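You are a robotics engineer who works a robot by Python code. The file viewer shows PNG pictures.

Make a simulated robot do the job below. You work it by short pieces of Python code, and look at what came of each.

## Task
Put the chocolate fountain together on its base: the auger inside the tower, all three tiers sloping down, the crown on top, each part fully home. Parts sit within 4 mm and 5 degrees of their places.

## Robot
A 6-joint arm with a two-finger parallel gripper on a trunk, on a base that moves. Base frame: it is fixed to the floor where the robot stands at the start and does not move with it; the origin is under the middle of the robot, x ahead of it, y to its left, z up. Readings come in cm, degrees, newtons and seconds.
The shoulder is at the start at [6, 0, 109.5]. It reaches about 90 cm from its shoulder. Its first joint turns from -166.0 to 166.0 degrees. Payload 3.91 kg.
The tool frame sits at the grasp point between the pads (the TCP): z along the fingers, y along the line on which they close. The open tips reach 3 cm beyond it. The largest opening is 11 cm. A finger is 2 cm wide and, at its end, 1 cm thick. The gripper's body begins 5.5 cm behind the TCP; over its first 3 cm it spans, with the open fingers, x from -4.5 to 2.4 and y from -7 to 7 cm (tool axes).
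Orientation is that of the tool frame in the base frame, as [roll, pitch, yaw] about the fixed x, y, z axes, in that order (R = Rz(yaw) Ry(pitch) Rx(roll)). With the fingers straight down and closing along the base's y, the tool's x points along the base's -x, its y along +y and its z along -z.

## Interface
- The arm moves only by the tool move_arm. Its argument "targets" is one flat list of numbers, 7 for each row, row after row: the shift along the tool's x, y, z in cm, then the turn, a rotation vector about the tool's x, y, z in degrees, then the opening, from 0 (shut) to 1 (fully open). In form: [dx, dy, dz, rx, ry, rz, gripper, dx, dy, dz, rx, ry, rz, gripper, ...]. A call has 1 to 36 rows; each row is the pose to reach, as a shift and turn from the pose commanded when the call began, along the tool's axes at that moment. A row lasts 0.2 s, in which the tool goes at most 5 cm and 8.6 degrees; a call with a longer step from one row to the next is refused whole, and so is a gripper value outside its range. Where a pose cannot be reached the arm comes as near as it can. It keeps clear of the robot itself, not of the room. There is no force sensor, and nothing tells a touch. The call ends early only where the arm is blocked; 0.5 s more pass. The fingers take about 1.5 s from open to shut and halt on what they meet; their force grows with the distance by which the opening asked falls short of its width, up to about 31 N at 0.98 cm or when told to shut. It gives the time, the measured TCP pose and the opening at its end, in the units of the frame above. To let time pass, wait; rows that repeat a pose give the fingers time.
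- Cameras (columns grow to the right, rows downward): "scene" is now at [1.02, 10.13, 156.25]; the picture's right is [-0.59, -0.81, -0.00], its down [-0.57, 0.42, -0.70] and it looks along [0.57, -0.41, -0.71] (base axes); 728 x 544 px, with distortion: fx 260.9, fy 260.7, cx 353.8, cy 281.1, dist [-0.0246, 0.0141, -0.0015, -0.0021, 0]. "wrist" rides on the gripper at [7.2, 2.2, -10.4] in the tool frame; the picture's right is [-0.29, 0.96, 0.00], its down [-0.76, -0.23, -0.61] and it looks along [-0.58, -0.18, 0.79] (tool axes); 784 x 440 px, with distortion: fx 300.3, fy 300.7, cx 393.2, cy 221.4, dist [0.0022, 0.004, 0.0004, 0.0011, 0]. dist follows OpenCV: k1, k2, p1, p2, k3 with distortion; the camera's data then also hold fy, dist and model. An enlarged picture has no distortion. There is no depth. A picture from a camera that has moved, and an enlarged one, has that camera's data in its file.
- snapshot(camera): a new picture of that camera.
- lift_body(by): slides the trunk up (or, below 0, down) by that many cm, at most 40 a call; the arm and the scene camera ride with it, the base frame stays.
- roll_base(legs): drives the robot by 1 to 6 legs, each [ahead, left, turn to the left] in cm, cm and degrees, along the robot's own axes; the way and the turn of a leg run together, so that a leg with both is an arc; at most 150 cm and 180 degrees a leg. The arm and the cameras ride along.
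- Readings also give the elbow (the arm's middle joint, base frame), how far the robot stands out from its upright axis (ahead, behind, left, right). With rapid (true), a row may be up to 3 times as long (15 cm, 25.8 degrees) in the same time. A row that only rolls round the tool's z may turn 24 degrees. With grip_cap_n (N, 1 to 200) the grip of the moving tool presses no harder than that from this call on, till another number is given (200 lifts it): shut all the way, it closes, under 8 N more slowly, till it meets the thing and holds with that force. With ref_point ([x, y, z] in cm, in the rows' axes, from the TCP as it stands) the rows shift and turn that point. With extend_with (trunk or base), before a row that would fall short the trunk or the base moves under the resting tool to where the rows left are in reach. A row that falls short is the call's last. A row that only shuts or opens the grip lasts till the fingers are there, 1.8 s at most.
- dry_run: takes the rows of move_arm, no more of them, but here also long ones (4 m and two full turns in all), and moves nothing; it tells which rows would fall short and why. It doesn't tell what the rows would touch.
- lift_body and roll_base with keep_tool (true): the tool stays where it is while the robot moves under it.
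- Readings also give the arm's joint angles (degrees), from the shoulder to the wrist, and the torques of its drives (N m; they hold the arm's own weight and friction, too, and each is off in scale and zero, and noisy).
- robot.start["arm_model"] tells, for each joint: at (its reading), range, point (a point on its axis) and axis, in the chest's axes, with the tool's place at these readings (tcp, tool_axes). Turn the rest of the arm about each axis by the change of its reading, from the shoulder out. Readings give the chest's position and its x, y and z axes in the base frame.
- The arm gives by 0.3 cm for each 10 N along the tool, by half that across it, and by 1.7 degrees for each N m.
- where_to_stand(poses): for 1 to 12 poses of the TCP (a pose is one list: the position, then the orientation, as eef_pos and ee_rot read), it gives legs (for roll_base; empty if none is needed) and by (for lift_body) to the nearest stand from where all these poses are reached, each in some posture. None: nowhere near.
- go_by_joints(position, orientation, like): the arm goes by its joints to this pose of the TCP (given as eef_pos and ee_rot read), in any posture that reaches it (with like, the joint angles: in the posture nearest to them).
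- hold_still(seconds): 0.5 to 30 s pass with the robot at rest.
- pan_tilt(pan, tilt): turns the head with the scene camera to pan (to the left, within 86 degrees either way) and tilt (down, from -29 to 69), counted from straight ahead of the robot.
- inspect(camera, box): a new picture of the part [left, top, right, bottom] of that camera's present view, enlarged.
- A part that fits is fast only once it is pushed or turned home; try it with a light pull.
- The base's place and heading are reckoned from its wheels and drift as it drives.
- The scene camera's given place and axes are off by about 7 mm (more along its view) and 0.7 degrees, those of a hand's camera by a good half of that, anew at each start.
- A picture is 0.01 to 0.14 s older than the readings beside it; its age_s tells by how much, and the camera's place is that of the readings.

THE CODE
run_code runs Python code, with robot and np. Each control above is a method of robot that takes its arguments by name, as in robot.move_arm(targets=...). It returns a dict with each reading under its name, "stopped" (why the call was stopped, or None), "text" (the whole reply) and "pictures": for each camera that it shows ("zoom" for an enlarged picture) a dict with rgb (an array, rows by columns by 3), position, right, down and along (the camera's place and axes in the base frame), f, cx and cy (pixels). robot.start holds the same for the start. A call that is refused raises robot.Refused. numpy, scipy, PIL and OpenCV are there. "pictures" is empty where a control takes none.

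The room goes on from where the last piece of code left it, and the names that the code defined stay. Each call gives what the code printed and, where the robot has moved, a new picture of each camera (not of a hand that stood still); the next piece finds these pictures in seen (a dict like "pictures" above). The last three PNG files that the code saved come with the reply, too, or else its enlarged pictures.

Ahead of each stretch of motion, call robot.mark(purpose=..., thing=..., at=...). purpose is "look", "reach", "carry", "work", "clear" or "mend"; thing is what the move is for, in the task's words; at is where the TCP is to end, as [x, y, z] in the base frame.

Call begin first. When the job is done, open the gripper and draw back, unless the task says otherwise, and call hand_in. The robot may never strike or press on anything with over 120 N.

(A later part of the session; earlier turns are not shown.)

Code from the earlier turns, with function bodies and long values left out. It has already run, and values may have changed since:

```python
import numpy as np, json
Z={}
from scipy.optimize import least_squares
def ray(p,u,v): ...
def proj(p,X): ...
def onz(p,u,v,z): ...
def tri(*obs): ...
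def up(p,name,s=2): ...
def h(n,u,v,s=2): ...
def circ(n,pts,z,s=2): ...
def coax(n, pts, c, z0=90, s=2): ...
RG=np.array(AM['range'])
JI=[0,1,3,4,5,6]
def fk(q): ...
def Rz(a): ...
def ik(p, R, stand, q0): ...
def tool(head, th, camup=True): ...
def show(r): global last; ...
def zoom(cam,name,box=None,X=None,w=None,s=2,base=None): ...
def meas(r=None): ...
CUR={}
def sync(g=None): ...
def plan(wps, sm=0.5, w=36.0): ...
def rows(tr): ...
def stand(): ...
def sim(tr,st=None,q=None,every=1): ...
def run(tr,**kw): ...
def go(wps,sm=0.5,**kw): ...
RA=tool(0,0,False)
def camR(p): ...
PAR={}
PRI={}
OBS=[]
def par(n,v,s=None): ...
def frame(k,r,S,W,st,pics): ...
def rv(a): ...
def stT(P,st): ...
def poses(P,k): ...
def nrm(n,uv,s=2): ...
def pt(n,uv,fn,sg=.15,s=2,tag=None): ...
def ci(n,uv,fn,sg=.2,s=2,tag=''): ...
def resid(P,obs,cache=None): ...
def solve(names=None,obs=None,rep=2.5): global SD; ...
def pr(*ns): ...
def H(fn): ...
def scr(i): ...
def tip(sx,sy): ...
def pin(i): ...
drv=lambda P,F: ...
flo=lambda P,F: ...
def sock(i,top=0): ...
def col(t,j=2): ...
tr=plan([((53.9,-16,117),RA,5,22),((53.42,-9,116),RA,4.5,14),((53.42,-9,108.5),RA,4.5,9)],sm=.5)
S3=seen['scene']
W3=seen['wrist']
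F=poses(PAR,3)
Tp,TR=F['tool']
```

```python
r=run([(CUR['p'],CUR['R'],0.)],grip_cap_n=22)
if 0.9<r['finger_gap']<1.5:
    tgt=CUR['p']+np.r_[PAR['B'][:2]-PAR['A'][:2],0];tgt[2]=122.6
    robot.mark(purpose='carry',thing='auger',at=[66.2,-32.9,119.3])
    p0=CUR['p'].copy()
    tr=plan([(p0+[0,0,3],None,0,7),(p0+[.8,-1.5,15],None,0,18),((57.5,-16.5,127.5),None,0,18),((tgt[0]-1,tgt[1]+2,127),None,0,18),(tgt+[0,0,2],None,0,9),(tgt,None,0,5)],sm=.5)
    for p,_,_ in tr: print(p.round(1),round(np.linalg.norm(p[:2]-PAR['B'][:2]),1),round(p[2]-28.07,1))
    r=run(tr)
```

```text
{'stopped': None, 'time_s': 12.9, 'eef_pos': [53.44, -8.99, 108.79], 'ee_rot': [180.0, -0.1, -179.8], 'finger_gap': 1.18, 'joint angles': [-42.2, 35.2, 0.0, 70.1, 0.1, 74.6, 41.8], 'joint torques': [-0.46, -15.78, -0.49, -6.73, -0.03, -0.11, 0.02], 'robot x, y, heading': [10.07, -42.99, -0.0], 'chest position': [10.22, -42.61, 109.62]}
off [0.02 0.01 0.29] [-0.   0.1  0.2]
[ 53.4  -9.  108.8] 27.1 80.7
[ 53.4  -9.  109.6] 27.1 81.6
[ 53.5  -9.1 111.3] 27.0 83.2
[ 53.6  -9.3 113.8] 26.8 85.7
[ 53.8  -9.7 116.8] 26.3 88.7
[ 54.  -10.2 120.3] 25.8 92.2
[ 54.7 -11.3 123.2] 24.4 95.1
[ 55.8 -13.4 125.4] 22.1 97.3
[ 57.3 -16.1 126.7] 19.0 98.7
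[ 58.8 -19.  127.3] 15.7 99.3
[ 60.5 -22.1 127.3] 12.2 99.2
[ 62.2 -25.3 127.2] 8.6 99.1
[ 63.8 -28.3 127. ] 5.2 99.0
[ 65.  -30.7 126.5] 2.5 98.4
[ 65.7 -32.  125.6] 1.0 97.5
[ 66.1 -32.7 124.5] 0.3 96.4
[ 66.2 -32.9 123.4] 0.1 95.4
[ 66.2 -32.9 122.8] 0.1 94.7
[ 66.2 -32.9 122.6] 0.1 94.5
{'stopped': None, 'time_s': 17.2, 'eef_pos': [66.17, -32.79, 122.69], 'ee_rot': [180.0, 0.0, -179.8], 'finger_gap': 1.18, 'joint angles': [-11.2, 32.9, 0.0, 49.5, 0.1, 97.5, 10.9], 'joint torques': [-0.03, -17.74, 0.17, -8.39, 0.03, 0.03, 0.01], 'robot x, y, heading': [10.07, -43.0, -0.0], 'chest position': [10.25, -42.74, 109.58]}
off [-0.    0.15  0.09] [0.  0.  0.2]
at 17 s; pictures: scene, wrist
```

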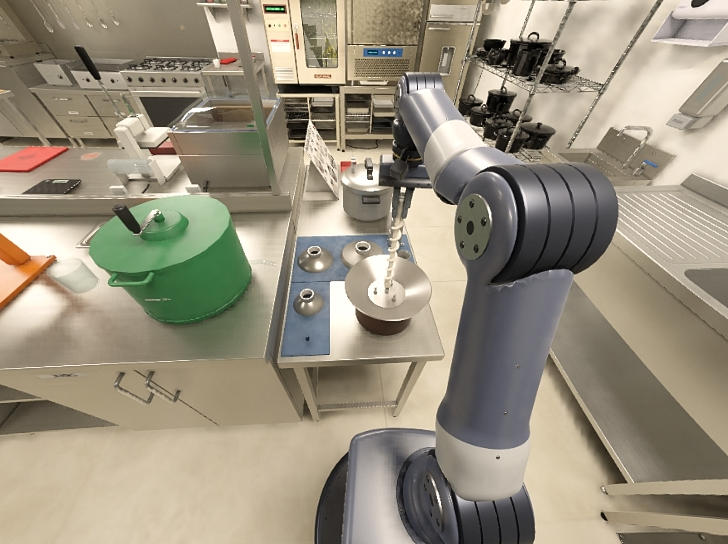

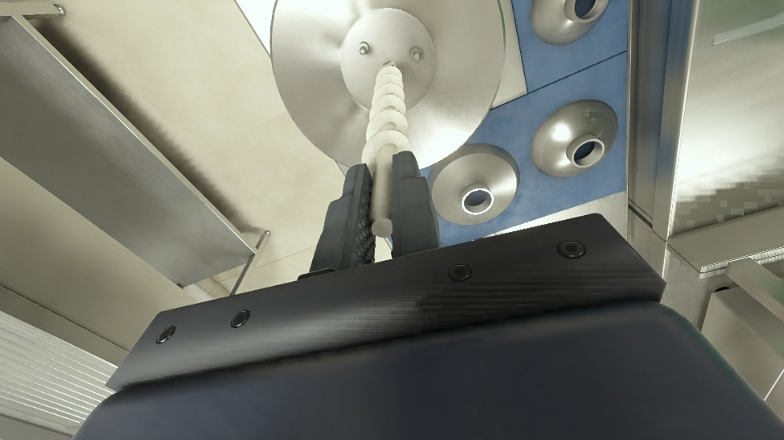

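```python
S4=seen['scene'];W4=seen['wrist']
zoom('scene','peg4',[290,318,326,345]);zoom('wrist','ws4',[335,25,445,87]);zoom('scene','d4',[366,274,406,304]);zoom('wrist','wt4',[420,90,630,235]);up(Z['peg4'],'peg4')
frame(4,last,S4,W4,1,['ws4','d4','wt4','peg4'])
up(Z['ws4'],'ws4');up(Z['d4'],'d4');up(Z['wt4'],'wt4')
```

```text
at 17 s; pictures: ws4.png, d4.png, wt4.png
```

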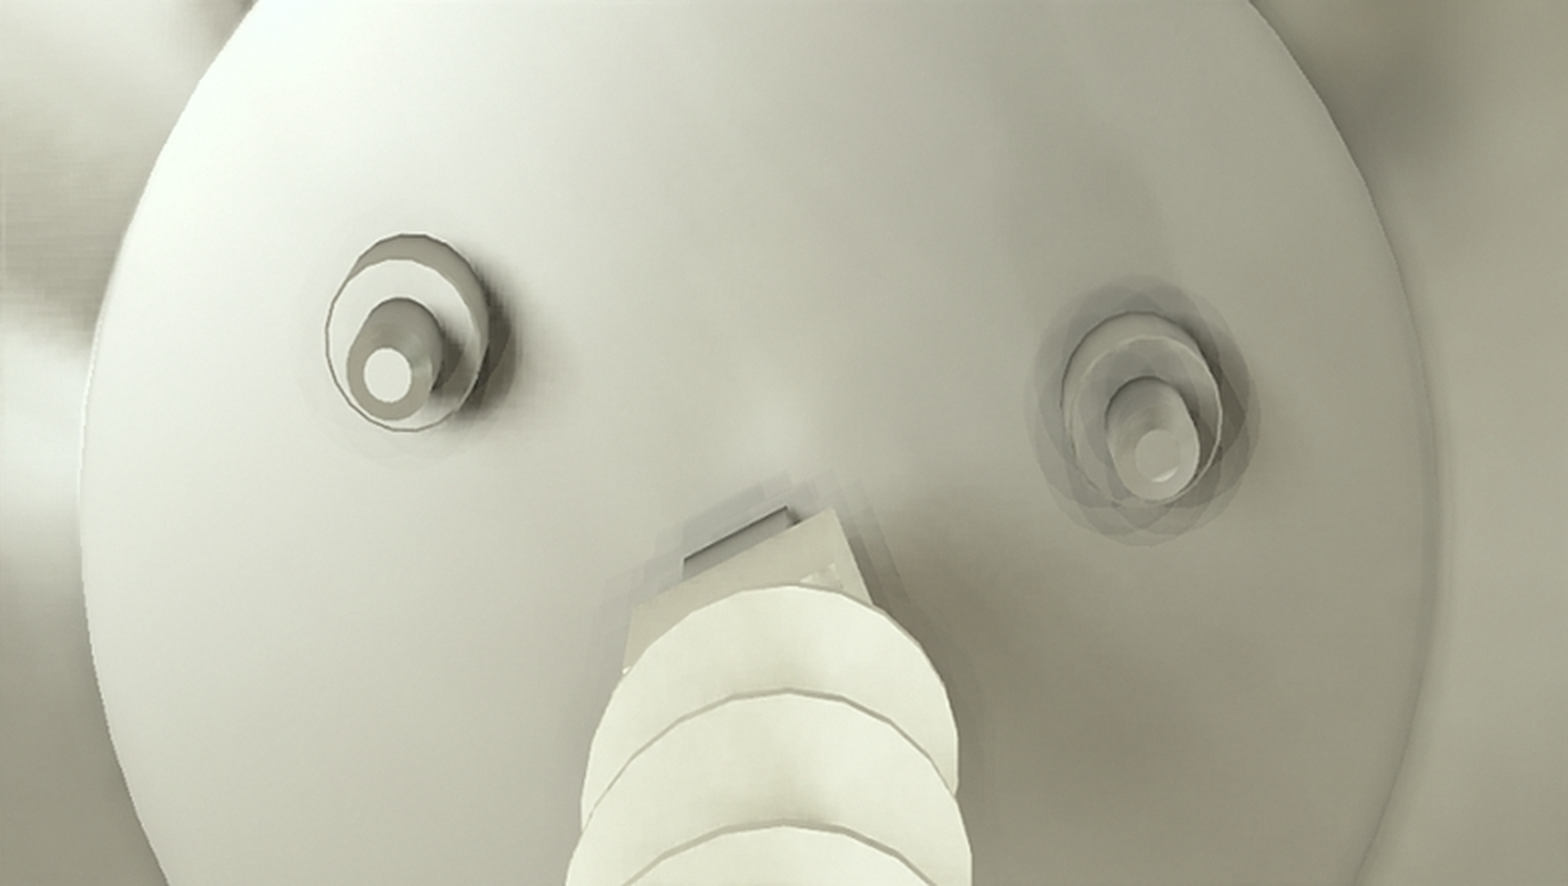

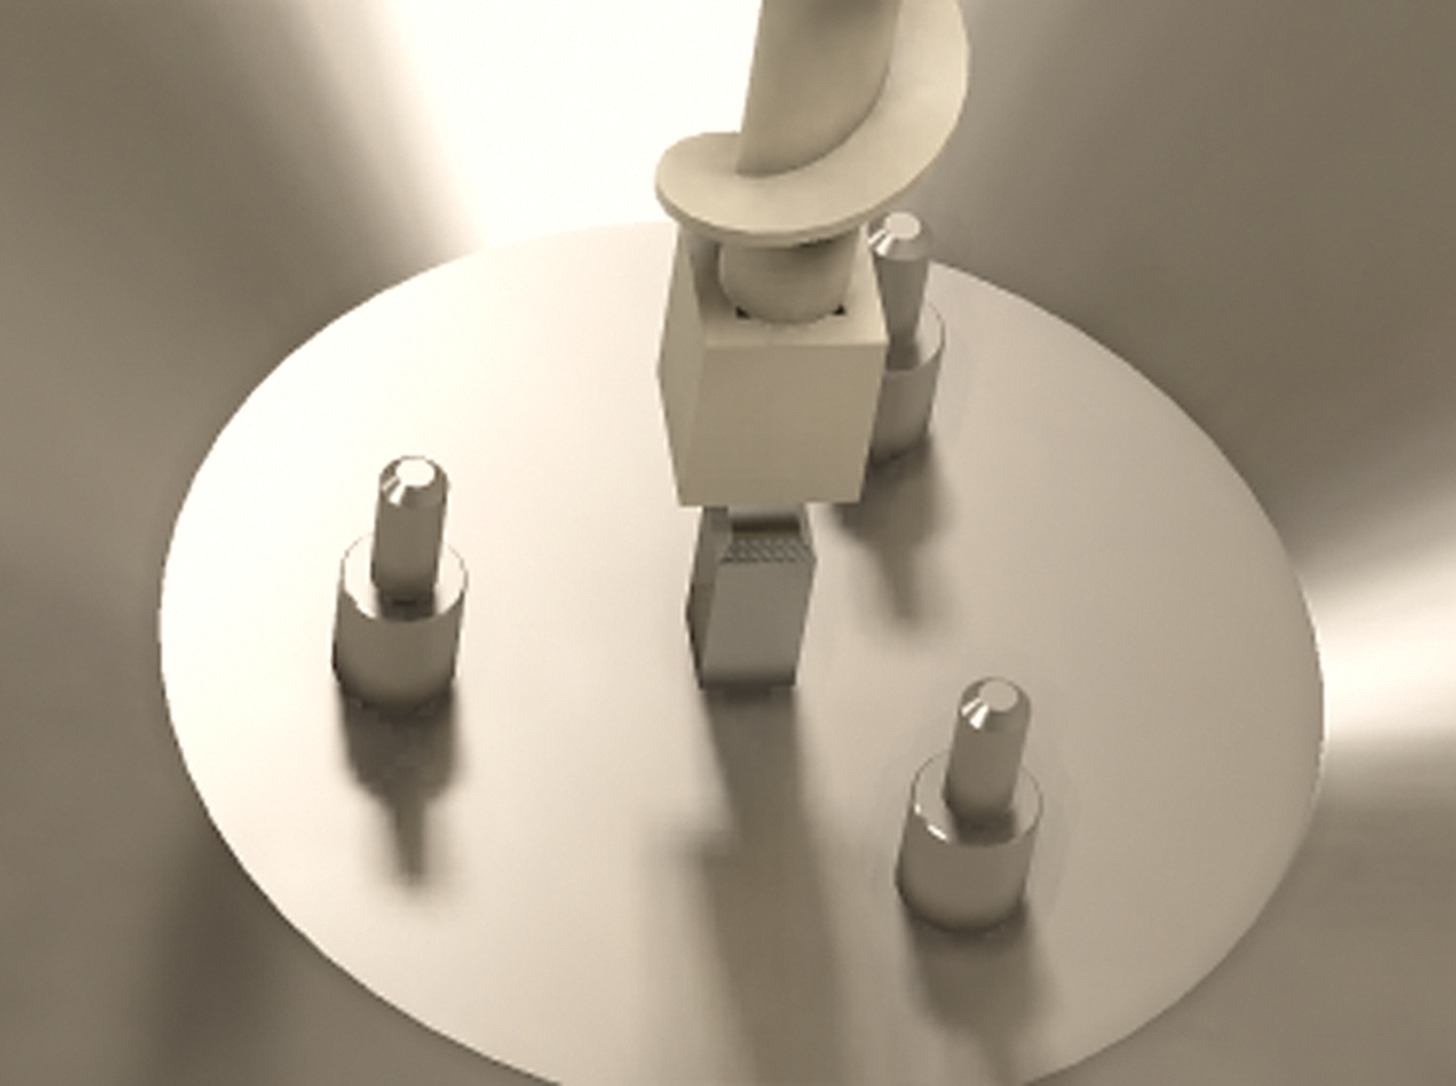

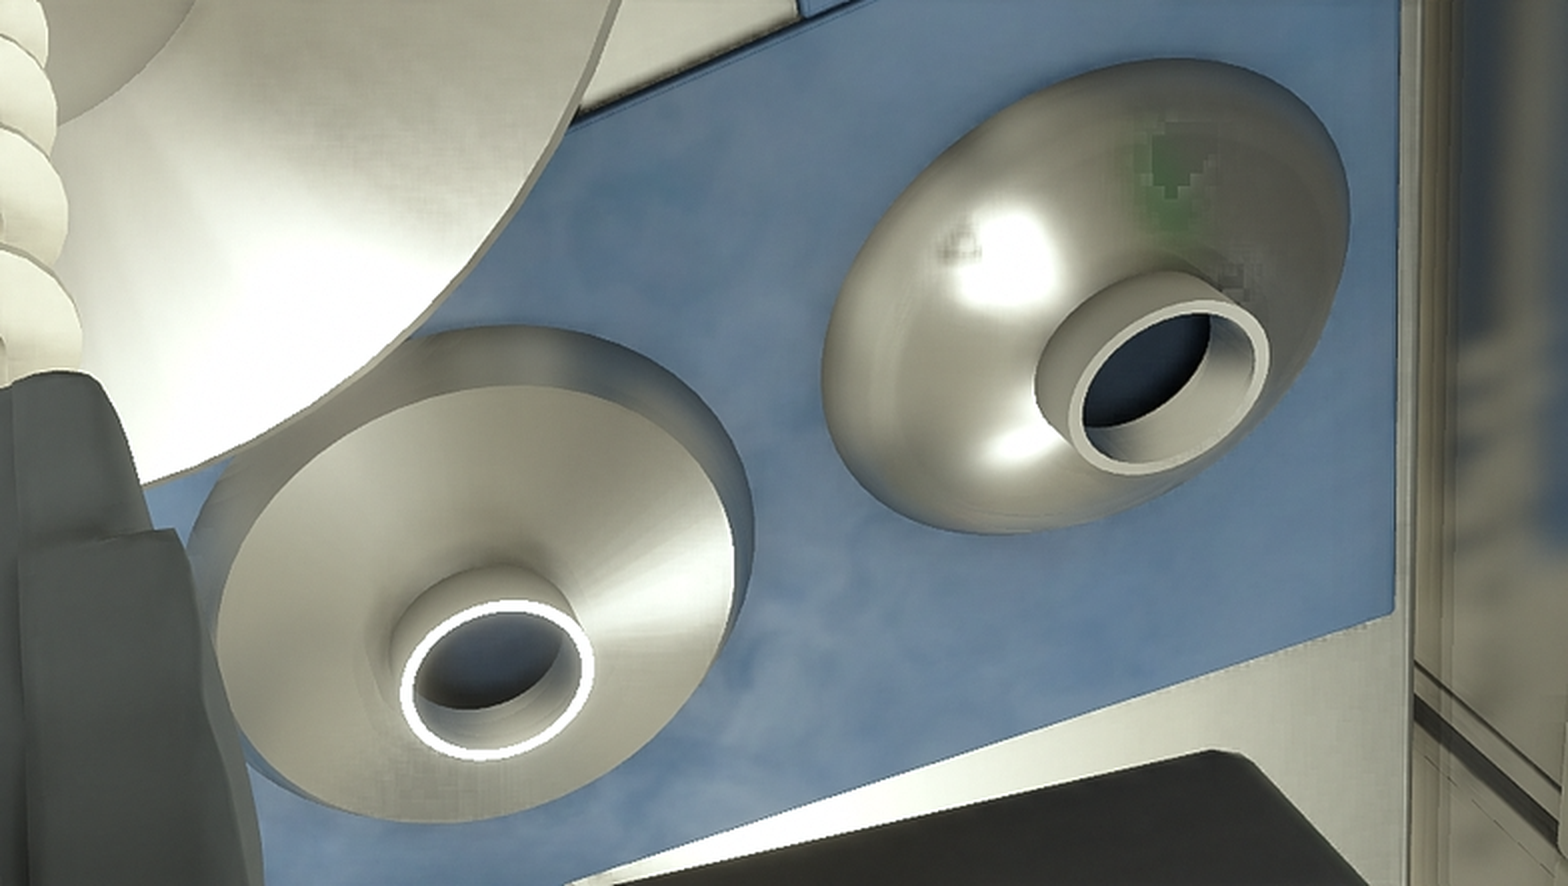

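```python
pt('ws4',(1157,455),pin(0),.1,tag='pin0');pt('ws4',(387,375),pin(1),.1,tag='pin1');ci('ws4',[(80,490),(1437,470)],flo,.3,tag='floor')
for i,uv in enumerate([(415,474),(996,695),(902,227)]): pt('d4',uv,pin(i),.1,tag='pin%d'%i)
par('dv',[.48,7.5])
def dvb(i): return lambda P,F:np.array([P['B'][0]+P['dv'][0]*1.4142*np.cos(np.radians(P['dv'][1]+45+90*i)),P['B'][1]+P['dv'][0]*1.4142*np.sin(np.radians(P['dv'][1]+45+90*i)),P['B'][4]])
pt('ws4',(787,506),dvb(1),.1,tag='dv1');pt('ws4',(684,559),dvb(2),.1,tag='dv2');pt('wd2',(770,421),dvb(1),.15,tag='dv1');pt('wd2',(705,448),dvb(2),.15,tag='dv2');pt('d4',(700,688),dvb(1),.2);pt('d4',(796,685),dvb(2),.2)
par('K4',[66.25,-32.87,94.5,7.3])
def sk(K,i,top=0): return lambda P,F:np.array([P[K][0]+P['sock'][0]*1.4142*np.cos(np.radians(P[K][3]+45+90*i)),P[K][1]+P['sock'][0]*1.4142*np.sin(np.radians(P[K][3]+45+90*i)),P[K][2]+top*P['sock'][2]])
pt('ws4',(834,508),sk('K4',1),.1);pt('ws4',(631,611),sk('K4',2),.15)
pt('d4',(681,506),sk('K4',1),.1);pt('d4',(860,501),sk('K4',2),.1);pt('d4',(657,374),sk('K4',0),.15);pt('d4',(705,348),sk('K4',1,1),.15);pt('d4',(887,343),sk('K4',2,1),.15)
ci('wt4',[(1068,415),(1205,299),(1270,355),(1135,476)],col('Tm'),.25);ci('wt4',[(1083,412),(1200,312),(1256,357),(1138,463)],col('Tm',3),.25);ci('wt4',[(821,375),(1180,58),(1350,210),(1000,534)],col('Tm',4),.3)
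ci('wt4',[(399,692),(514,599),(595,667),(482,761)],col('Tl'),.25);ci('wt4',[(413,690),(512,612),(581,668),(484,748)],col('Tl',3),.25);ci('wt4',[(510,324),(756,530)],col('Tl',4),.3)
pt('wt4',(803,20),'mc',.4)
solve();pr('Cw','Cs','B','dv','K4','sock','T4','Tl','Tm','zm')
print(PAR['K4'][:2]-PAR['B'][:2],PAR['K4'][2]-PAR['B'][4])
```

```text
it 2 rms 0.39
Cw [-0.28  0.36 -0.07 -0.   -0.1   0.4 ] +- [0.04 0.02 0.11 0.06 0.06 0.05]
Cs [-0.74  0.12  0.95 -0.04  0.69 -0.27] +- [0.09 0.11 0.14 0.07 0.08 0.07]
B [ 66.27 -32.92  97.71   3.59  91.2   93.41  94.17   5.98] +- [0.05 0.04 0.1  0.01 0.12 0.13 0.12 0.01]
dv [0.49 7.52] +- [0.01 0.71]
K4 [ 66.35 -32.75  94.47   7.39] +- [0.05 0.04 0.13 0.55]
sock [0.9  7.3  2.36] +- [0.01 0.4  0.04]
T4 [-0.    0.05 -0.02  0.07 -0.01 -0.02] +- [0.03 0.03 0.04 0.06 0.06 0.06]
Tl [ 94.22 -24.09   3.     2.56   9.48] +- [0.11 0.07 0.02 0.02 0.05]
Tm [89.96 -4.95  2.63  2.25  7.45] +- [0.1  0.07 0.02 0.02 0.03]
zm [80.55] +- [0.15]
[0.08 0.17] 3.2639372855339133
at 17 s; pictures: none, as the robot has not moved
```

```python
p0=CUR['p'].copy()
r=go([(p0+[-.08,-.17,-.5],None,0,1.5),(p0+[-.08,-.17,-1.9],None,0,2)],sm=.3)
S5=robot.snapshot(camera='scene')['pictures']['scene'];W5=robot.snapshot(camera='wrist')['pictures']['wrist']
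zoom('wrist','ws5',[335,25,445,87]);zoom('scene','d5',[366,274,406,304]);
```

```text
{'stopped': None, 'time_s': 18.8, 'eef_pos': [66.25, -33.14, 120.87], 'ee_rot': [179.7, 0.1, -179.8], 'finger_gap': 1.18, 'joint angles': [-10.9, 32.6, 0.0, 53.1, 0.3, 94.2, 10.5], 'joint torques': [0.17, -17.43, -0.4, -7.66, 0.05, 0.0, 0.03], 'robot x, y, heading': [10.07, -42.99, -0.0], 'chest position': [10.25, -42.74, 109.58]}
off [ 0.16 -0.03  0.17] [ 0.3 -0.1  0.2]
at 19 s; pictures: scene, wrist, ws5.png, d5.png
```

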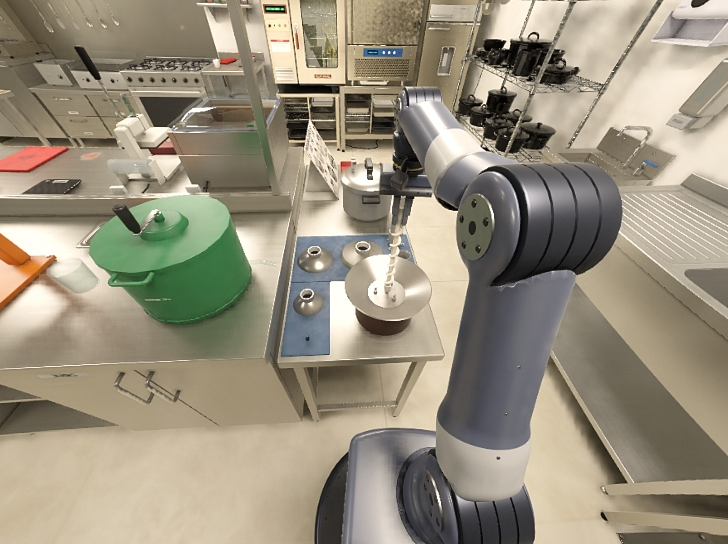

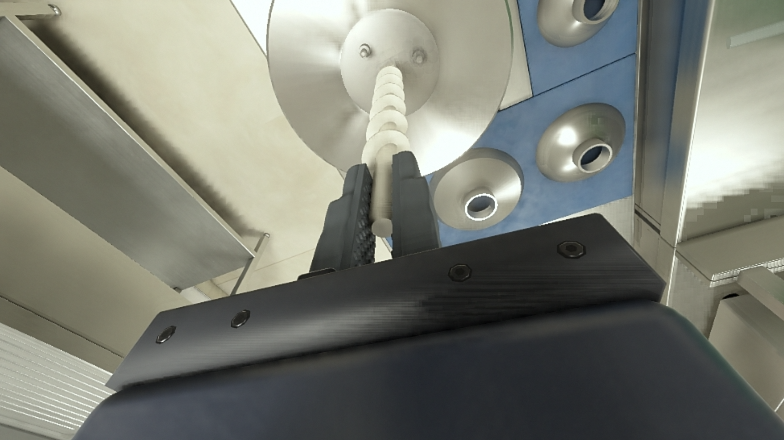

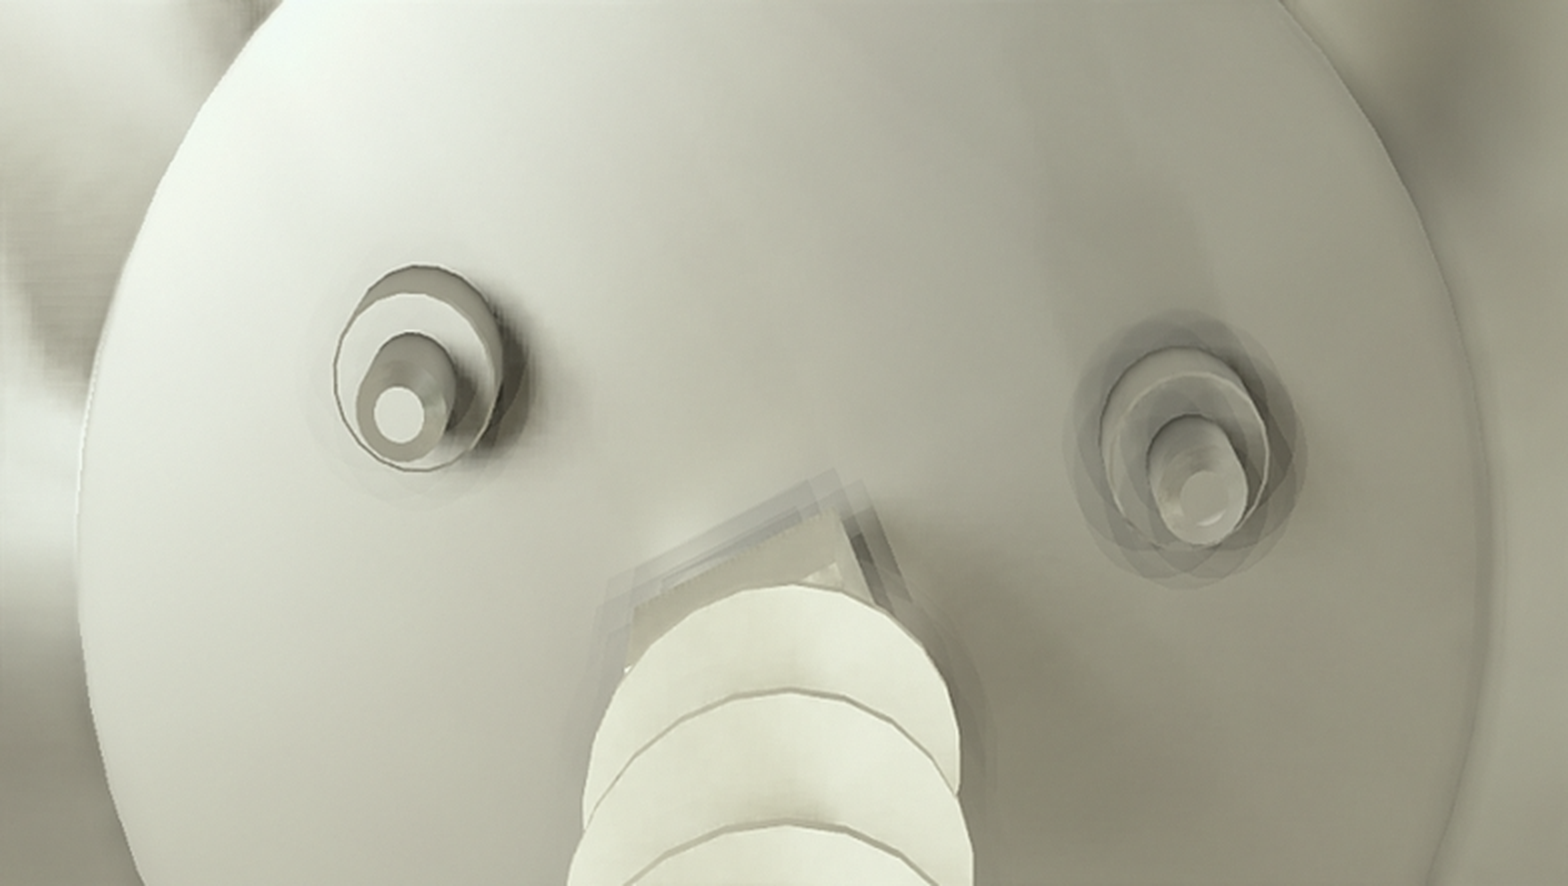

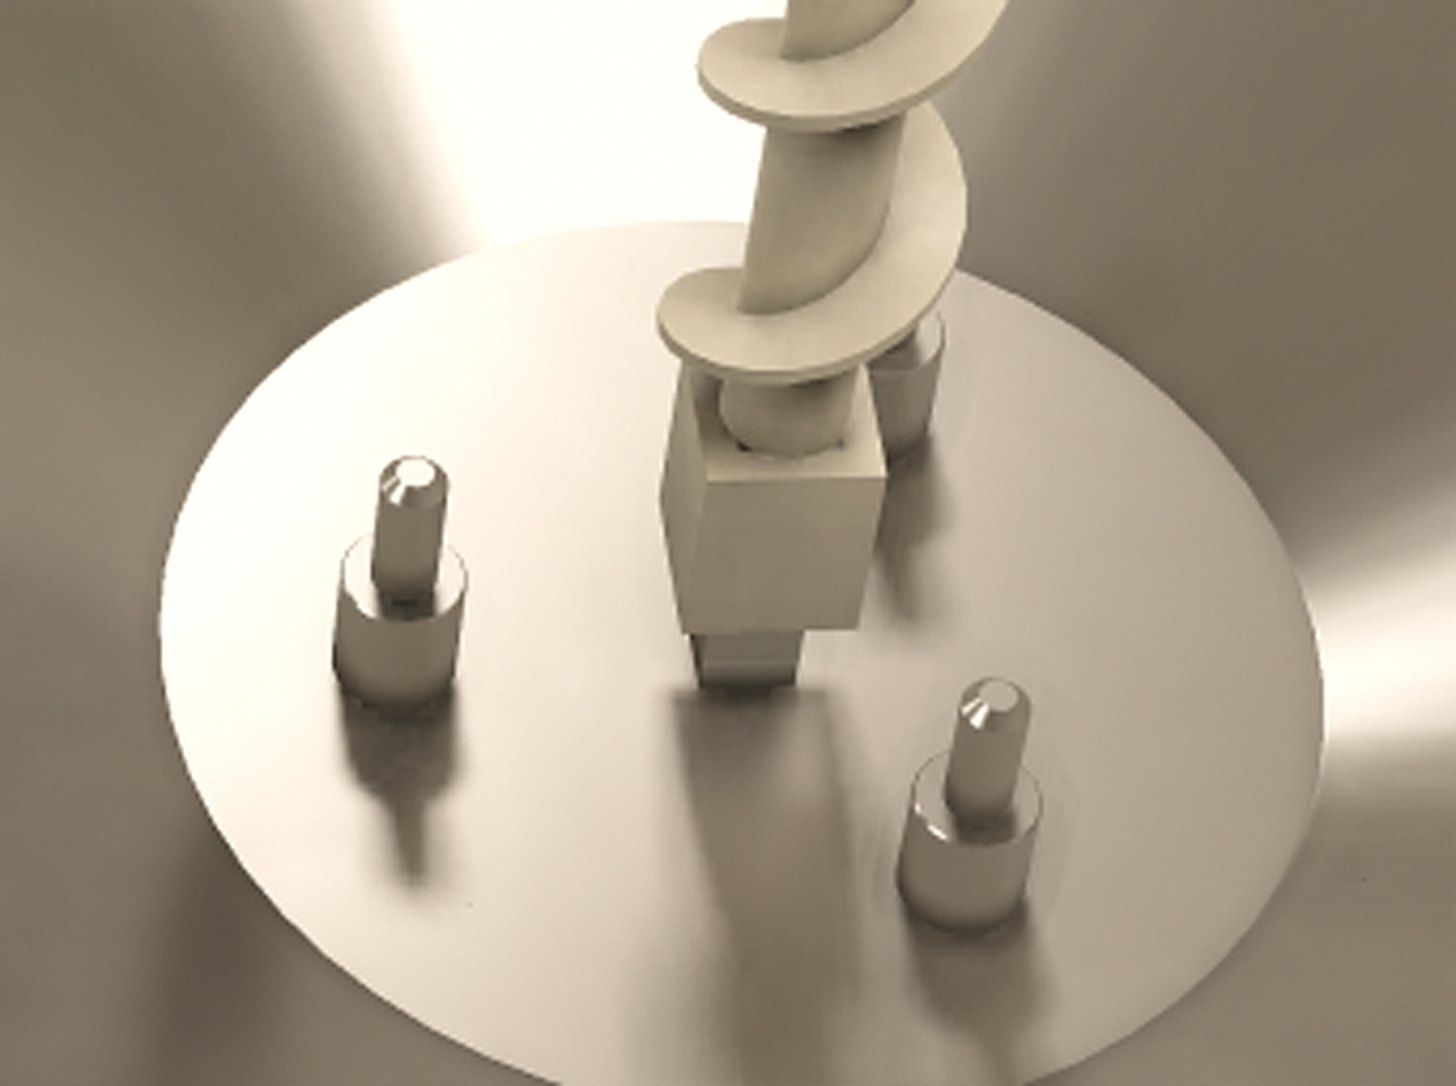

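```python
robot.mark(purpose='work',thing='auger',at=[66.25,-33.0,119.3])
p0=CUR['p'].copy()
r=go([(p0+[0,.08,-1.8],None,0,2)],sm=.3)
zoom('wrist','wt6',[300,130,480,250]);zoom('scene','d6',[366,274,406,304]);
```

```text
{'stopped': None, 'time_s': 20.3, 'eef_pos': [66.34, -33.05, 119.35], 'ee_rot': [179.9, 0.2, -179.9], 'finger_gap': 1.18, 'joint angles': [-11.1, 32.7, 0.0, 55.3, 0.1, 91.6, 10.7], 'joint torques': [0.45, -11.85, -0.18, -3.98, 0.06, -0.18, 0.01], 'robot x, y, heading': [10.07, -43.0, -0.0], 'chest position': [10.17, -42.73, 109.52]}
off [ 0.25 -0.02  0.45] [ 0.1 -0.2  0.1]
at 20 s; pictures: scene, wrist, wt6.png, d6.png
```

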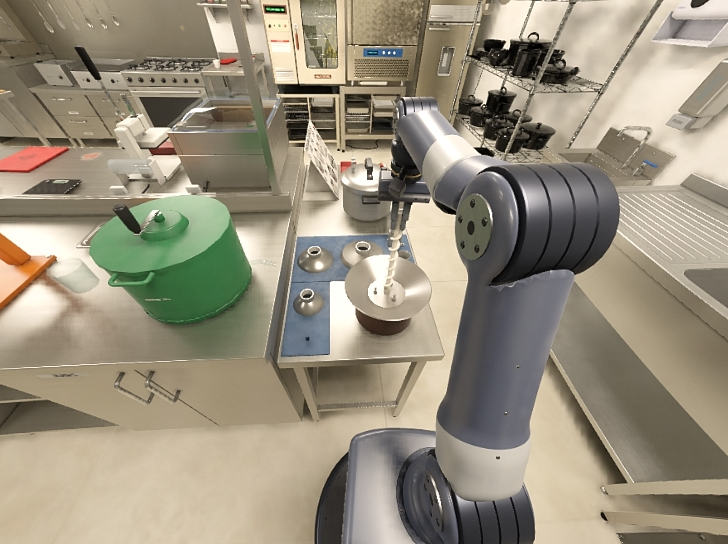

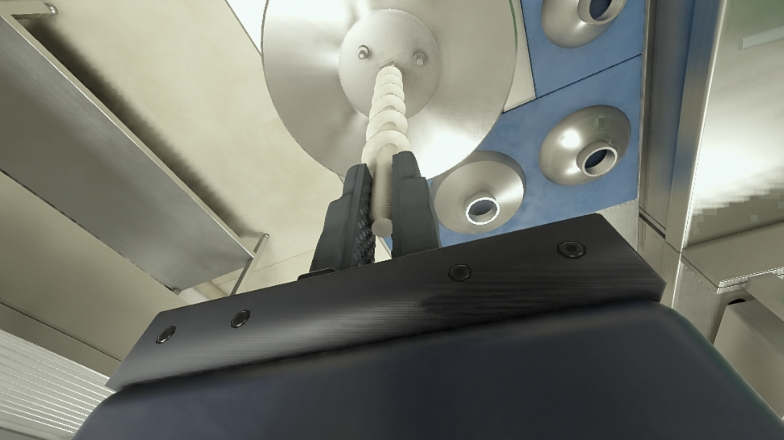

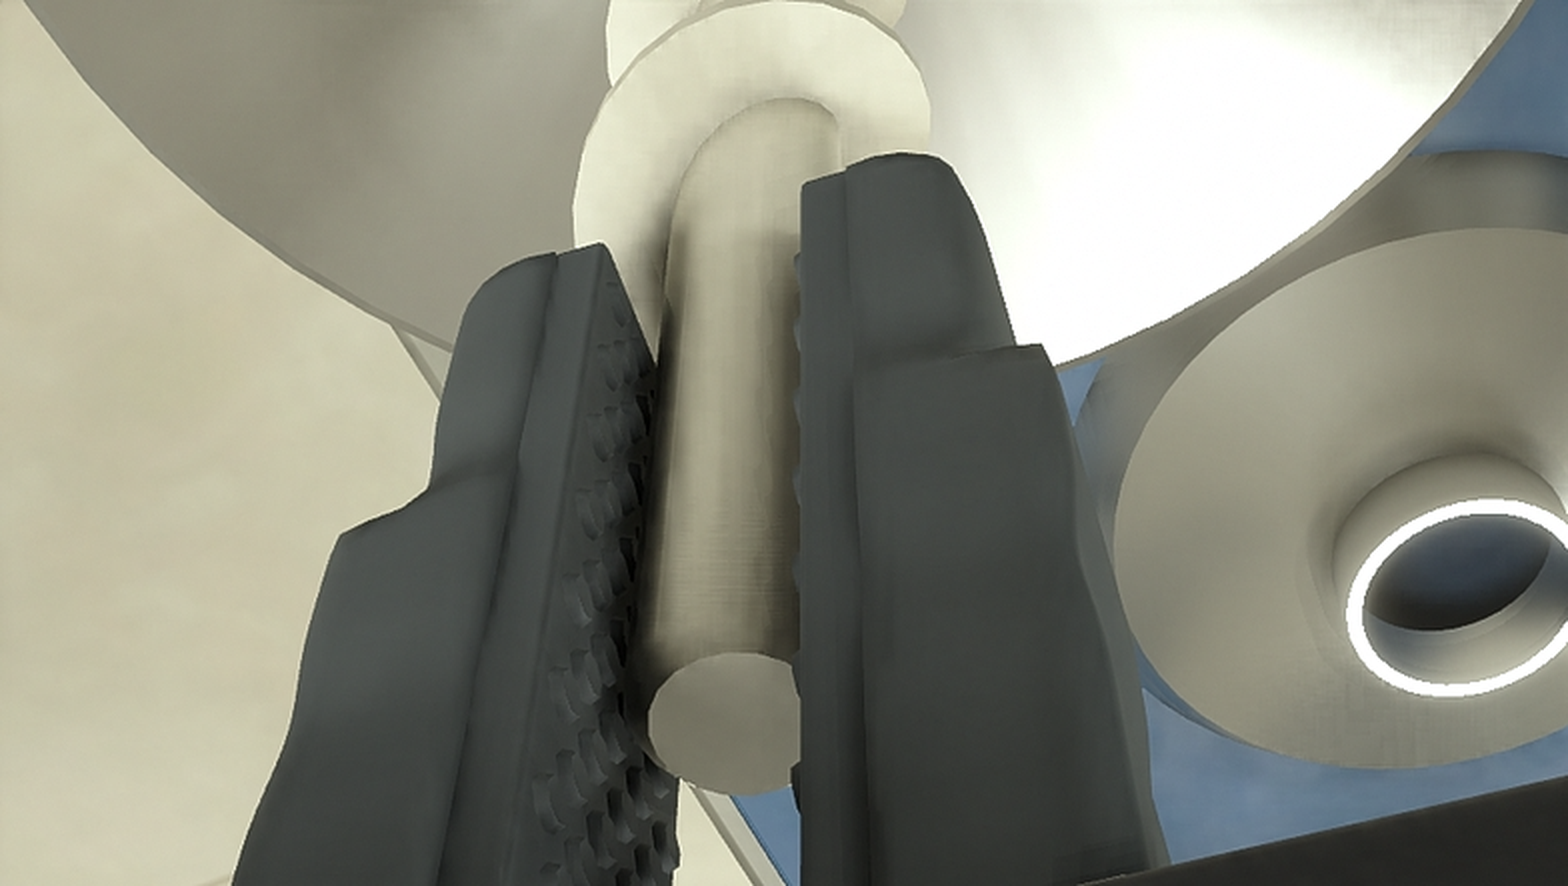

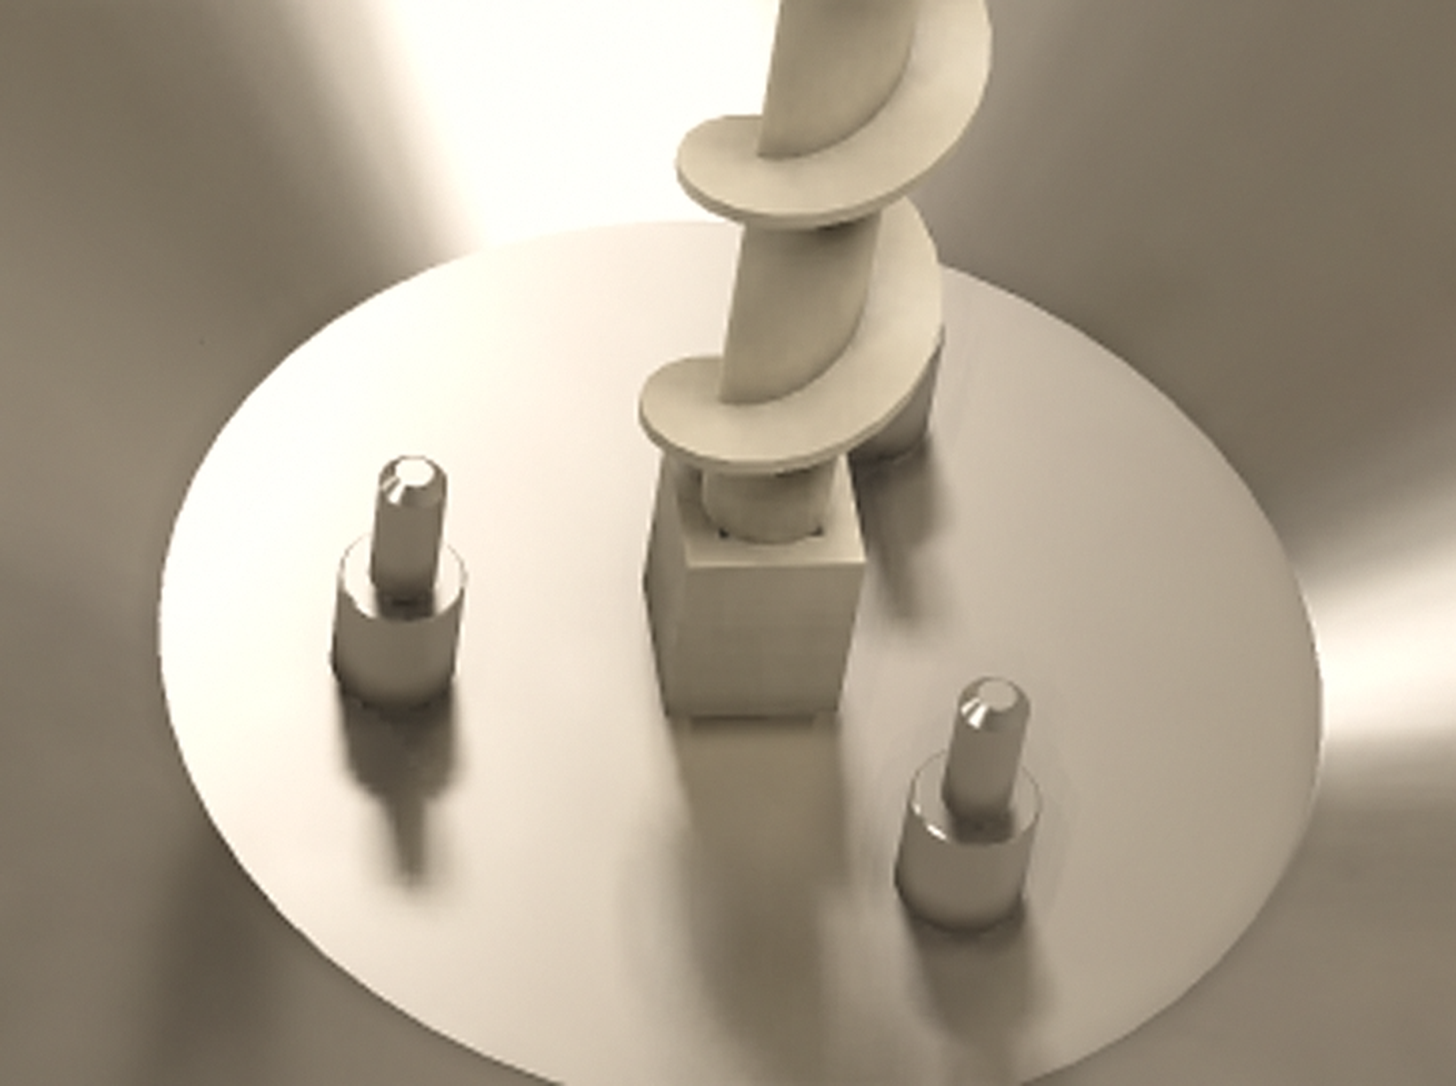

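```python
S6=seen['scene'];W6=seen['wrist'];frame(6,last,S6,W6,1,['wt6','d6'])
for i,uv in enumerate([(414,474),(995,695)]): pt('d6',uv,pin(i),.1,tag='pin%d'%i)
def cal(n):
    # calibrated copy of a picture's camera
    p=dict(Z[n]);c,R=poses(PAR,p['fr'])[p['cam']];p['position']=c;p['right'],p['down'],p['along']=R.T;return p
def calfull(k,cam,p):
    p=dict(p);c,R=poses(PAR,k)[cam];p['position']=c;p['right'],p['down'],p['along']=R.T;return p
def hz(n,u,v,z,s=2): return onz(cal(n),(u+.5)/s-.5,(v+.5)/s-.5,z)
def p2(n,X,s=2): return (proj(cal(n),X)+.5)*s-.5
# tower and crown on the mat
par('Tw',[102.5,-37.5,35,3.59]);par('Tz',[7.4,13.3,19.2,24.2,.6]);par('Tr',[2.92,2.55,2.18,1.83])
def tc(j): return lambda P,F:(np.array([P['Tw'][0],P['Tw'][1],P['zm'][0]+(P['Tz'][j] if j>=0 else 0)]),P['Tr'][max(j,0)])
def eye(i): return lambda P,F:np.array([P['Tw'][0]+P['B'][3]*np.cos(np.radians(P['Tw'][2]+120*i)),P['Tw'][1]+P['B'][3]*np.sin(np.radians(P['Tw'][2]+120*i)),P['zm'][0]+P['Tz'][4]])
PRI['Tw']=(PAR['Tw'].copy(),np.array([9,9,90,.01]))
ci('tl',[(990,230),(1030,271),(1200,272),(1268,215)],tc(-1),.3,tag='tb')
ci('tower',[(555,172),(615,141),(679,165),(620,198)],tc(3),tag='tt');ci('tower',[(566,338),(640,365),(712,328)],tc(2),tag='t3');ci('tower',[(580,520),(660,553),(745,508)],tc(1),tag='t2');ci('tower',[(594,690),(680,727),(776,675)],tc(0),tag='t1')
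ci('card',[(1234,783),(1282,760),(1332,786),(1283,810)],tc(3),.3,tag='tt')
pt('tl',(968,150),eye(0),.2,tag='e0');pt('tl',(1138,288),eye(1),.2,tag='e1');pt('tl',(1275,121),eye(2),.2,tag='e2');pt('b1',(729,52),eye(1),.2,tag='e1');pt('h2',(509,716),eye(2),.2,tag='e2')
solve();pr('Tw','Tz','Tr','B','zm')
PAR['K6']=np.r_[PAR['B'][:2],PAR['B'][4],7.5]
print('seat predicted',p2('d6',[sk('K6',i)(PAR,None) for i in (1,2)]),'seen (667,716),(838,712)');del PAR['K6']
for z in (83,84,85):
    P=np.array([hz('b1',u,v,z) for u,v in [(816,133),(910,71),(1025,150),(985,203)]]);q=least_squares(lambda q:np.linalg.norm(P[:,:2]-q[:2],axis=1)-q[2],[*P.mean(0)[:2],3]).x;print('crown',z,q)
c6=calfull(6,'scene',S6)
print('sink front top',[onz(c6,u,v,88).round(0) for u,v in [(567,190),(620,238),(700,300)]],'legs',[onz(c6,u,v,0).round(0) for u,v in [(502,300),(605,490),(604,517)]],'shelf',[onz(c6,u,v,18).round(0) for u,v in [(513,283),(570,390),(650,480)]])
```

```text
it 2 rms 0.37
Tw [102.57 -37.51  33.45   3.59] +- [0.19 0.1  0.8  0.01]
Tz [ 7.46 13.38 19.35 24.33  0.54] +- [0.13 0.14 0.13 0.1  0.12]
Tr [2.9  2.55 2.17 1.82] +- [0.06 0.06 0.06 0.04]
B [ 66.27 -32.92  97.71   3.59  91.2   93.41  94.17   5.98] +- [0.05 0.04 0.1  0.01 0.12 0.13 0.12 0.01]
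zm [80.55] +- [0.15]
seat predicted [[662.21 719.72]
 [836.46 714.02]] seen (667,716),(838,712)
crown 83 [ 93.81 -41.01   2.96]
crown 84 [ 92.69 -40.8    2.92]
crown 85 [ 91.57 -40.59   2.88]
sink front top [array([ 147., -128.,   88.]), array([ 107., -132.,   88.]), array([  75., -138.,   88.])] legs [array([ 142., -131.,    0.]), array([  30., -146.,    0.]), array([  21., -140.,    0.])] shelf [array([ 144., -132.,   18.]), array([  69., -137.,   18.]), array([  34., -153.,   18.])]
at 20 s; pictures: none, as the robot has not moved
```

```python
stB=(88.1,-81.6,97.5,114.8)
C=PAR['B'][:2].copy()
def grip(c,z,hd,th,g): # TCP so that tool point (0,0,g) lies on the axis c at height z
    R=tool(hd,th);return np.r_[c[:2],z]-R[:,2]*g,R
save=dict(CUR)
CUR['p']=np.array([88.1,-81.6,0])+Rz(97.5)@[36,-20,0]+[0,0,126];CUR['R']=tool(97.5-90,0,False);CUR['g']=7
qs=ik(CUR['p'],CUR['R'],stB,[30,10,0,90,0,80,60])[0];print(qs)
T=PAR['Tw'][:2]
W=[(*grip(T,112,96,15,0),7,20),(*grip(T,104,96,15,0),7,20),(*grip(T+[-5,0],140,110,15,0),7,20),(*grip(C,146,160,15,0),7,20),(*grip(C,116,160,15,0),7,20),(*grip(C,127,160,15,0),7,20),
 (*grip(PAR['Tl'],95,115,55,1.8),7,20),(*grip(PAR['Tl'],85.3,115,55,1.8),7,20),(*grip(PAR['Tl'],120,125,55,1.8),7,20),(*grip(C,128,150,55,1.8),7,20),(*grip(C,102,150,55,1.8),7,20),(*grip(C+[12,-3],106,150,55,1.8),7,20),
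 (*grip(PAR['Tm'],95,120,55,1.8),7,20),(*grip(PAR['Tm'],85.3,120,55,1.8),7,20),(*grip(PAR['Tm'],115,125,55,1.8),7,20),(*grip(C,128,150,55,1.8),7,20),(*grip(C+[14,0],110,150,55,1.8),7,20),
 (*grip(PAR['Ts']+[10,-4,0,0,0],100,155,55,1.8),7,20),(*grip(PAR['Ts'],85.3,155,55,1.8),7,20),(*grip(PAR['Ts'],110,155,55,1.8),7,20),(*grip(C,128,150,55,1.8),7,20)]
q=qs
for w_ in W:
    tr=plan([w_],sm=.02);mx=0;mn=999
    for p,R,g in tr:
        q2,e,pts=ik(p,R,stB,q);mx=max(mx,np.abs(q2-q).max());q=q2
        if e>.01 or any(not RG[j][0]+2<q[j]<RG[j][1]-2 for j in JI):print('   !!',p.round(0),q[JI].round(0),round(e,2))
    CUR['p'],CUR['R']=w_[0],w_[1];print(w_[0].round(0),q[JI].round(0),'maxdq',round(mx),'el',pts[3].round(0),'wr',pts[5].round(0))
CUR.update(save)
```

```text
[33.72  8.93  0.   84.06  0.01 87.01 56.29]
[103. -38. 112.] [ 33.  18. 100.  10.  49. 142.] maxdq 7 el [ 91. -68. 150.] wr [103. -43. 132.]
[103. -38. 104.] [ 33.  27. 106.  14.  36. 138.] maxdq 7 el [ 93. -63. 149.] wr [103. -43. 124.]
[ 98. -38. 140.] [ 28.   9.  61.  10.  98. 142.] maxdq 7 el [ 88. -73. 151.] wr [ 99. -42. 160.]
   !! [ 66. -33. 146.] [-14.  30.  23.  13. 116. 138.] 0.0
[ 66. -33. 146.] [-14.  30.  23.  13. 116. 138.] maxdq 9 el [ 82. -61. 148.] wr [ 71. -35. 166.]
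[ 66. -33. 116.] [-14.  25.  82.  13.  63. 127.] maxdq 13 el [ 83. -64. 149.] wr [ 71. -35. 136.]
[ 66. -33. 127.] [-14.  21.  69.  11.  80. 130.] maxdq 6 el [ 83. -66. 150.] wr [ 71. -35. 147.]
[ 95. -25.  96.] [ 30.  52. 104. 114.  41.  28.] maxdq 17 el [ 98. -51. 140.] wr [102. -41. 108.]
[ 95. -25.  86.] [ 30.  68.  98. 123.  46.  15.] maxdq 6 el [100. -46. 131.] wr [102. -41.  98.]
[ 95. -25. 121.] [33. 23. 92. 64. 53. 84.] maxdq 9 el [ 92. -65. 150.] wr [105. -39. 133.]
[ 68. -34. 129.] [ -1.   8.  95.  55.  51. 102.] maxdq 5 el [ 87. -74. 151.] wr [ 82. -42. 141.]
[ 68. -34. 103.] [ -1.  38. 112. 104.  41.  36.] maxdq 11 el [ 84. -56. 145.] wr [ 82. -42. 115.]
[ 80. -37. 107.] [ 20.  29. 117.  81.  52.  43.] maxdq 6 el [ 90. -61. 148.] wr [ 94. -45. 119.]
[91. -6. 96.] [20. 67. 63. 85. 33. 69.] maxdq 8 el [ 94. -44. 132.] wr [ 99. -21. 108.]
[91. -6. 86.] [20. 79. 57. 95. 33. 57.] maxdq 4 el [ 95. -41. 125.] wr [ 99. -21.  98.]
[ 91.  -6. 116.] [ 21.  50.  57.  57.  46. 100.] maxdq 6 el [ 93. -50. 140.] wr [100. -20. 128.]
[ 68. -34. 129.] [ -1.   8.  95.  55.  51. 102.] maxdq 7 el [ 87. -74. 151.] wr [ 82. -42. 141.]
[ 82. -34. 111.] [ 22.  26. 109.  73.  56.  55.] maxdq 9 el [ 91. -63. 149.] wr [ 96. -42. 123.]
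[ 79. -11. 101.] [14. 64. 59. 66. 58. 70.] maxdq 9 el [ 91. -45. 134.] wr [ 94. -18. 113.]
[69. -7. 86.] [ 5. 86. 40. 72. 50. 70.] maxdq 6 el [ 86. -40. 120.] wr [ 84. -14.  98.]
[ 69.  -7. 111.] [ 5. 61. 46. 59. 58. 91.] maxdq 5 el [ 86. -45. 135.] wr [ 84. -14. 123.]
[ 68. -34. 129.] [ -1.   8.  95.  55.  51. 102.] maxdq 9 el [ 87. -74. 151.] wr [ 82. -42. 141.]
at 20 s; pictures: none, as the robot has not moved
```

```python
robot.mark(purpose='clear',thing='auger',at=[66.3,-33,124.5])
r=go([(CUR['p']+[0,0,.35],None,5,2)],sm=.2)
r=robot.lift_body(by=5.2);show(r);sync(5.)
robot.mark(purpose='reach',thing='tower',at=[102.6,-37.5,103.8])
p0=CUR['p'].copy();p1=np.array([50,-63,125.])
tr=plan([(p0+[0,0,1.5],None,5,10),(p0*.5+p1*.5+[0,0,1],tool(-90,0,False),6,20),(p1,tool(-1,17),7,20)],w=42)
sim(tr,every=5)
r=run(tr)
```

```text
{'stopped': None, 'time_s': 22.9, 'eef_pos': [66.11, -32.97, 119.38], 'ee_rot': [-180.0, -0.2, -179.9], 'finger_gap': 4.99, 'joint angles': [-11.2, 33.0, 0.0, 55.0, 0.0, 92.2, 10.8], 'joint torques': [-0.42, -17.82, -0.08, -7.19, 0.01, -0.04, 0.05], 'robot x, y, heading': [10.07, -43.0, -0.0], 'chest position': [10.22, -42.72, 109.5]}
off [0.02 0.06 0.13] [-0.   0.2  0.1]
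{'stopped': None, 'time_s': 24.1, 'eef_pos': [66.24, -33.06, 124.52], 'ee_rot': [-180.0, -0.2, -179.8], 'finger_gap': 4.99, 'joint angles': [-11.2, 33.0, 0.0, 55.1, 0.0, 92.1, 10.8], 'joint torques': [0.24, -17.41, -0.36, -7.51, 0.01, 0.03, 0.01], 'robot x, y, heading': [10.07, -43.0, -0.0], 'chest position': [10.26, -42.76, 114.75]}
0 [ 66.2 -33.1 124.9] [-11.  33.  55.   0.  93.  11.] dq 1.0 el [ 33. -39. 147.] wr [ 66. -33. 145.]  
5 [ 63.2 -38.6 125.9] [-5. 26. 62.  0. 91. 38.] dq 7.0 el [ 30. -42. 149.] wr [ 63. -39. 146.]  
10 [ 59.5 -45.5 125.8] [ 4. 20. 71.  0. 89. 71.] dq 6.0 el [ 26. -43. 150.] wr [ 59. -46. 146.]  
15 [ 55.8 -52.4 125.5] [ 16.  14.  79.   4.  83. 100.] dq 5.0 el [ 22. -44. 151.] wr [ 54. -53. 146.]  
20 [ 52.1 -59.2 125.2] [ 29.   9.  87.   9.  75. 127.] dq 5.0 el [ 18. -44. 151.] wr [ 47. -60. 145.]  
24 [ 50. -63. 125.] [ 36.   7.  90.  10.  70. 143.] dq 1.0 el [ 17. -43. 151.] wr [ 44. -63. 145.]  
{'stopped': None, 'time_s': 30.3, 'eef_pos': [50.13, -62.89, 124.93], 'ee_rot': [-179.8, -17.3, -1.1], 'finger_gap': 6.93, 'joint angles': [35.8, 6.6, 0.0, 89.7, 10.6, 69.6, 142.5], 'joint torques': [-0.11, -9.37, -0.17, -7.34, 0.16, -0.42, 0.06], 'robot x, y, heading': [10.07, -43.0, -0.0], 'chest position': [10.1, -42.86, 114.74]}
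off [ 0.13  0.11 -0.07] [ 0.19 -0.3  -0.04]
at 30 s; pictures: scene, wrist
```

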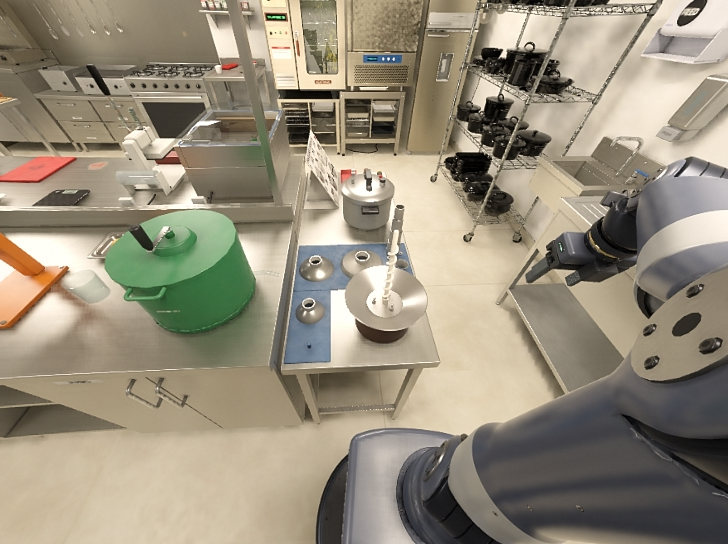

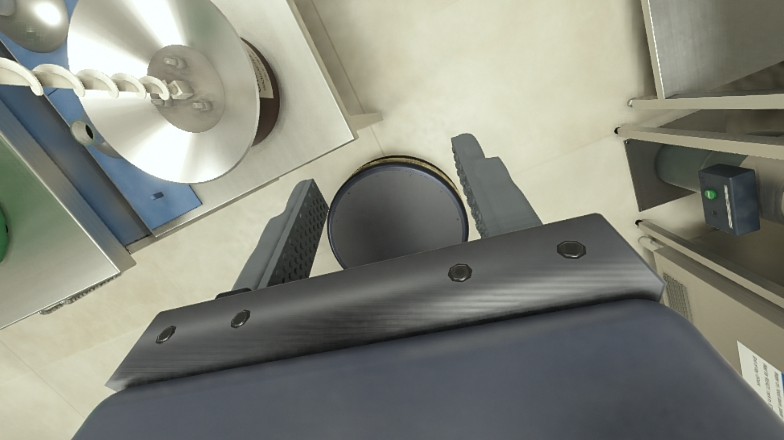

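```python
S7=seen['scene'];W7=seen['wrist']
zoom('wrist','wd7',[130,40,260,135]);zoom('scene','a7',[340,215,440,325]);zoom('wrist','wc7',[110,100,380,280])
frame(7,last,S7,W7,1,['wd7','a7','wc7'])
for n,X in dict(wd7=[pin(i)(PAR,None) for i in range(3)],a7=[pin(i)(PAR,None) for i in range(3)]+[np.r_[C,120.4]],wc7=[PAR['cR'],PAR['cL'],PAR['cC']]).items():print(n,p2(n,X).round(0).tolist())
```

```text
wd7 [[387.0, 574.0], [777.0, 610.0], [513.0, 195.0]]
a7 [[574.0, 811.0], [751.0, 881.0], [723.0, 733.0], [790.0, 162.0]]
wc7 [[1319.0, 191.0], [347.0, 675.0], [169.0, 843.0]]
at 30 s; pictures: wd7.png, a7.png, wc7.png
```

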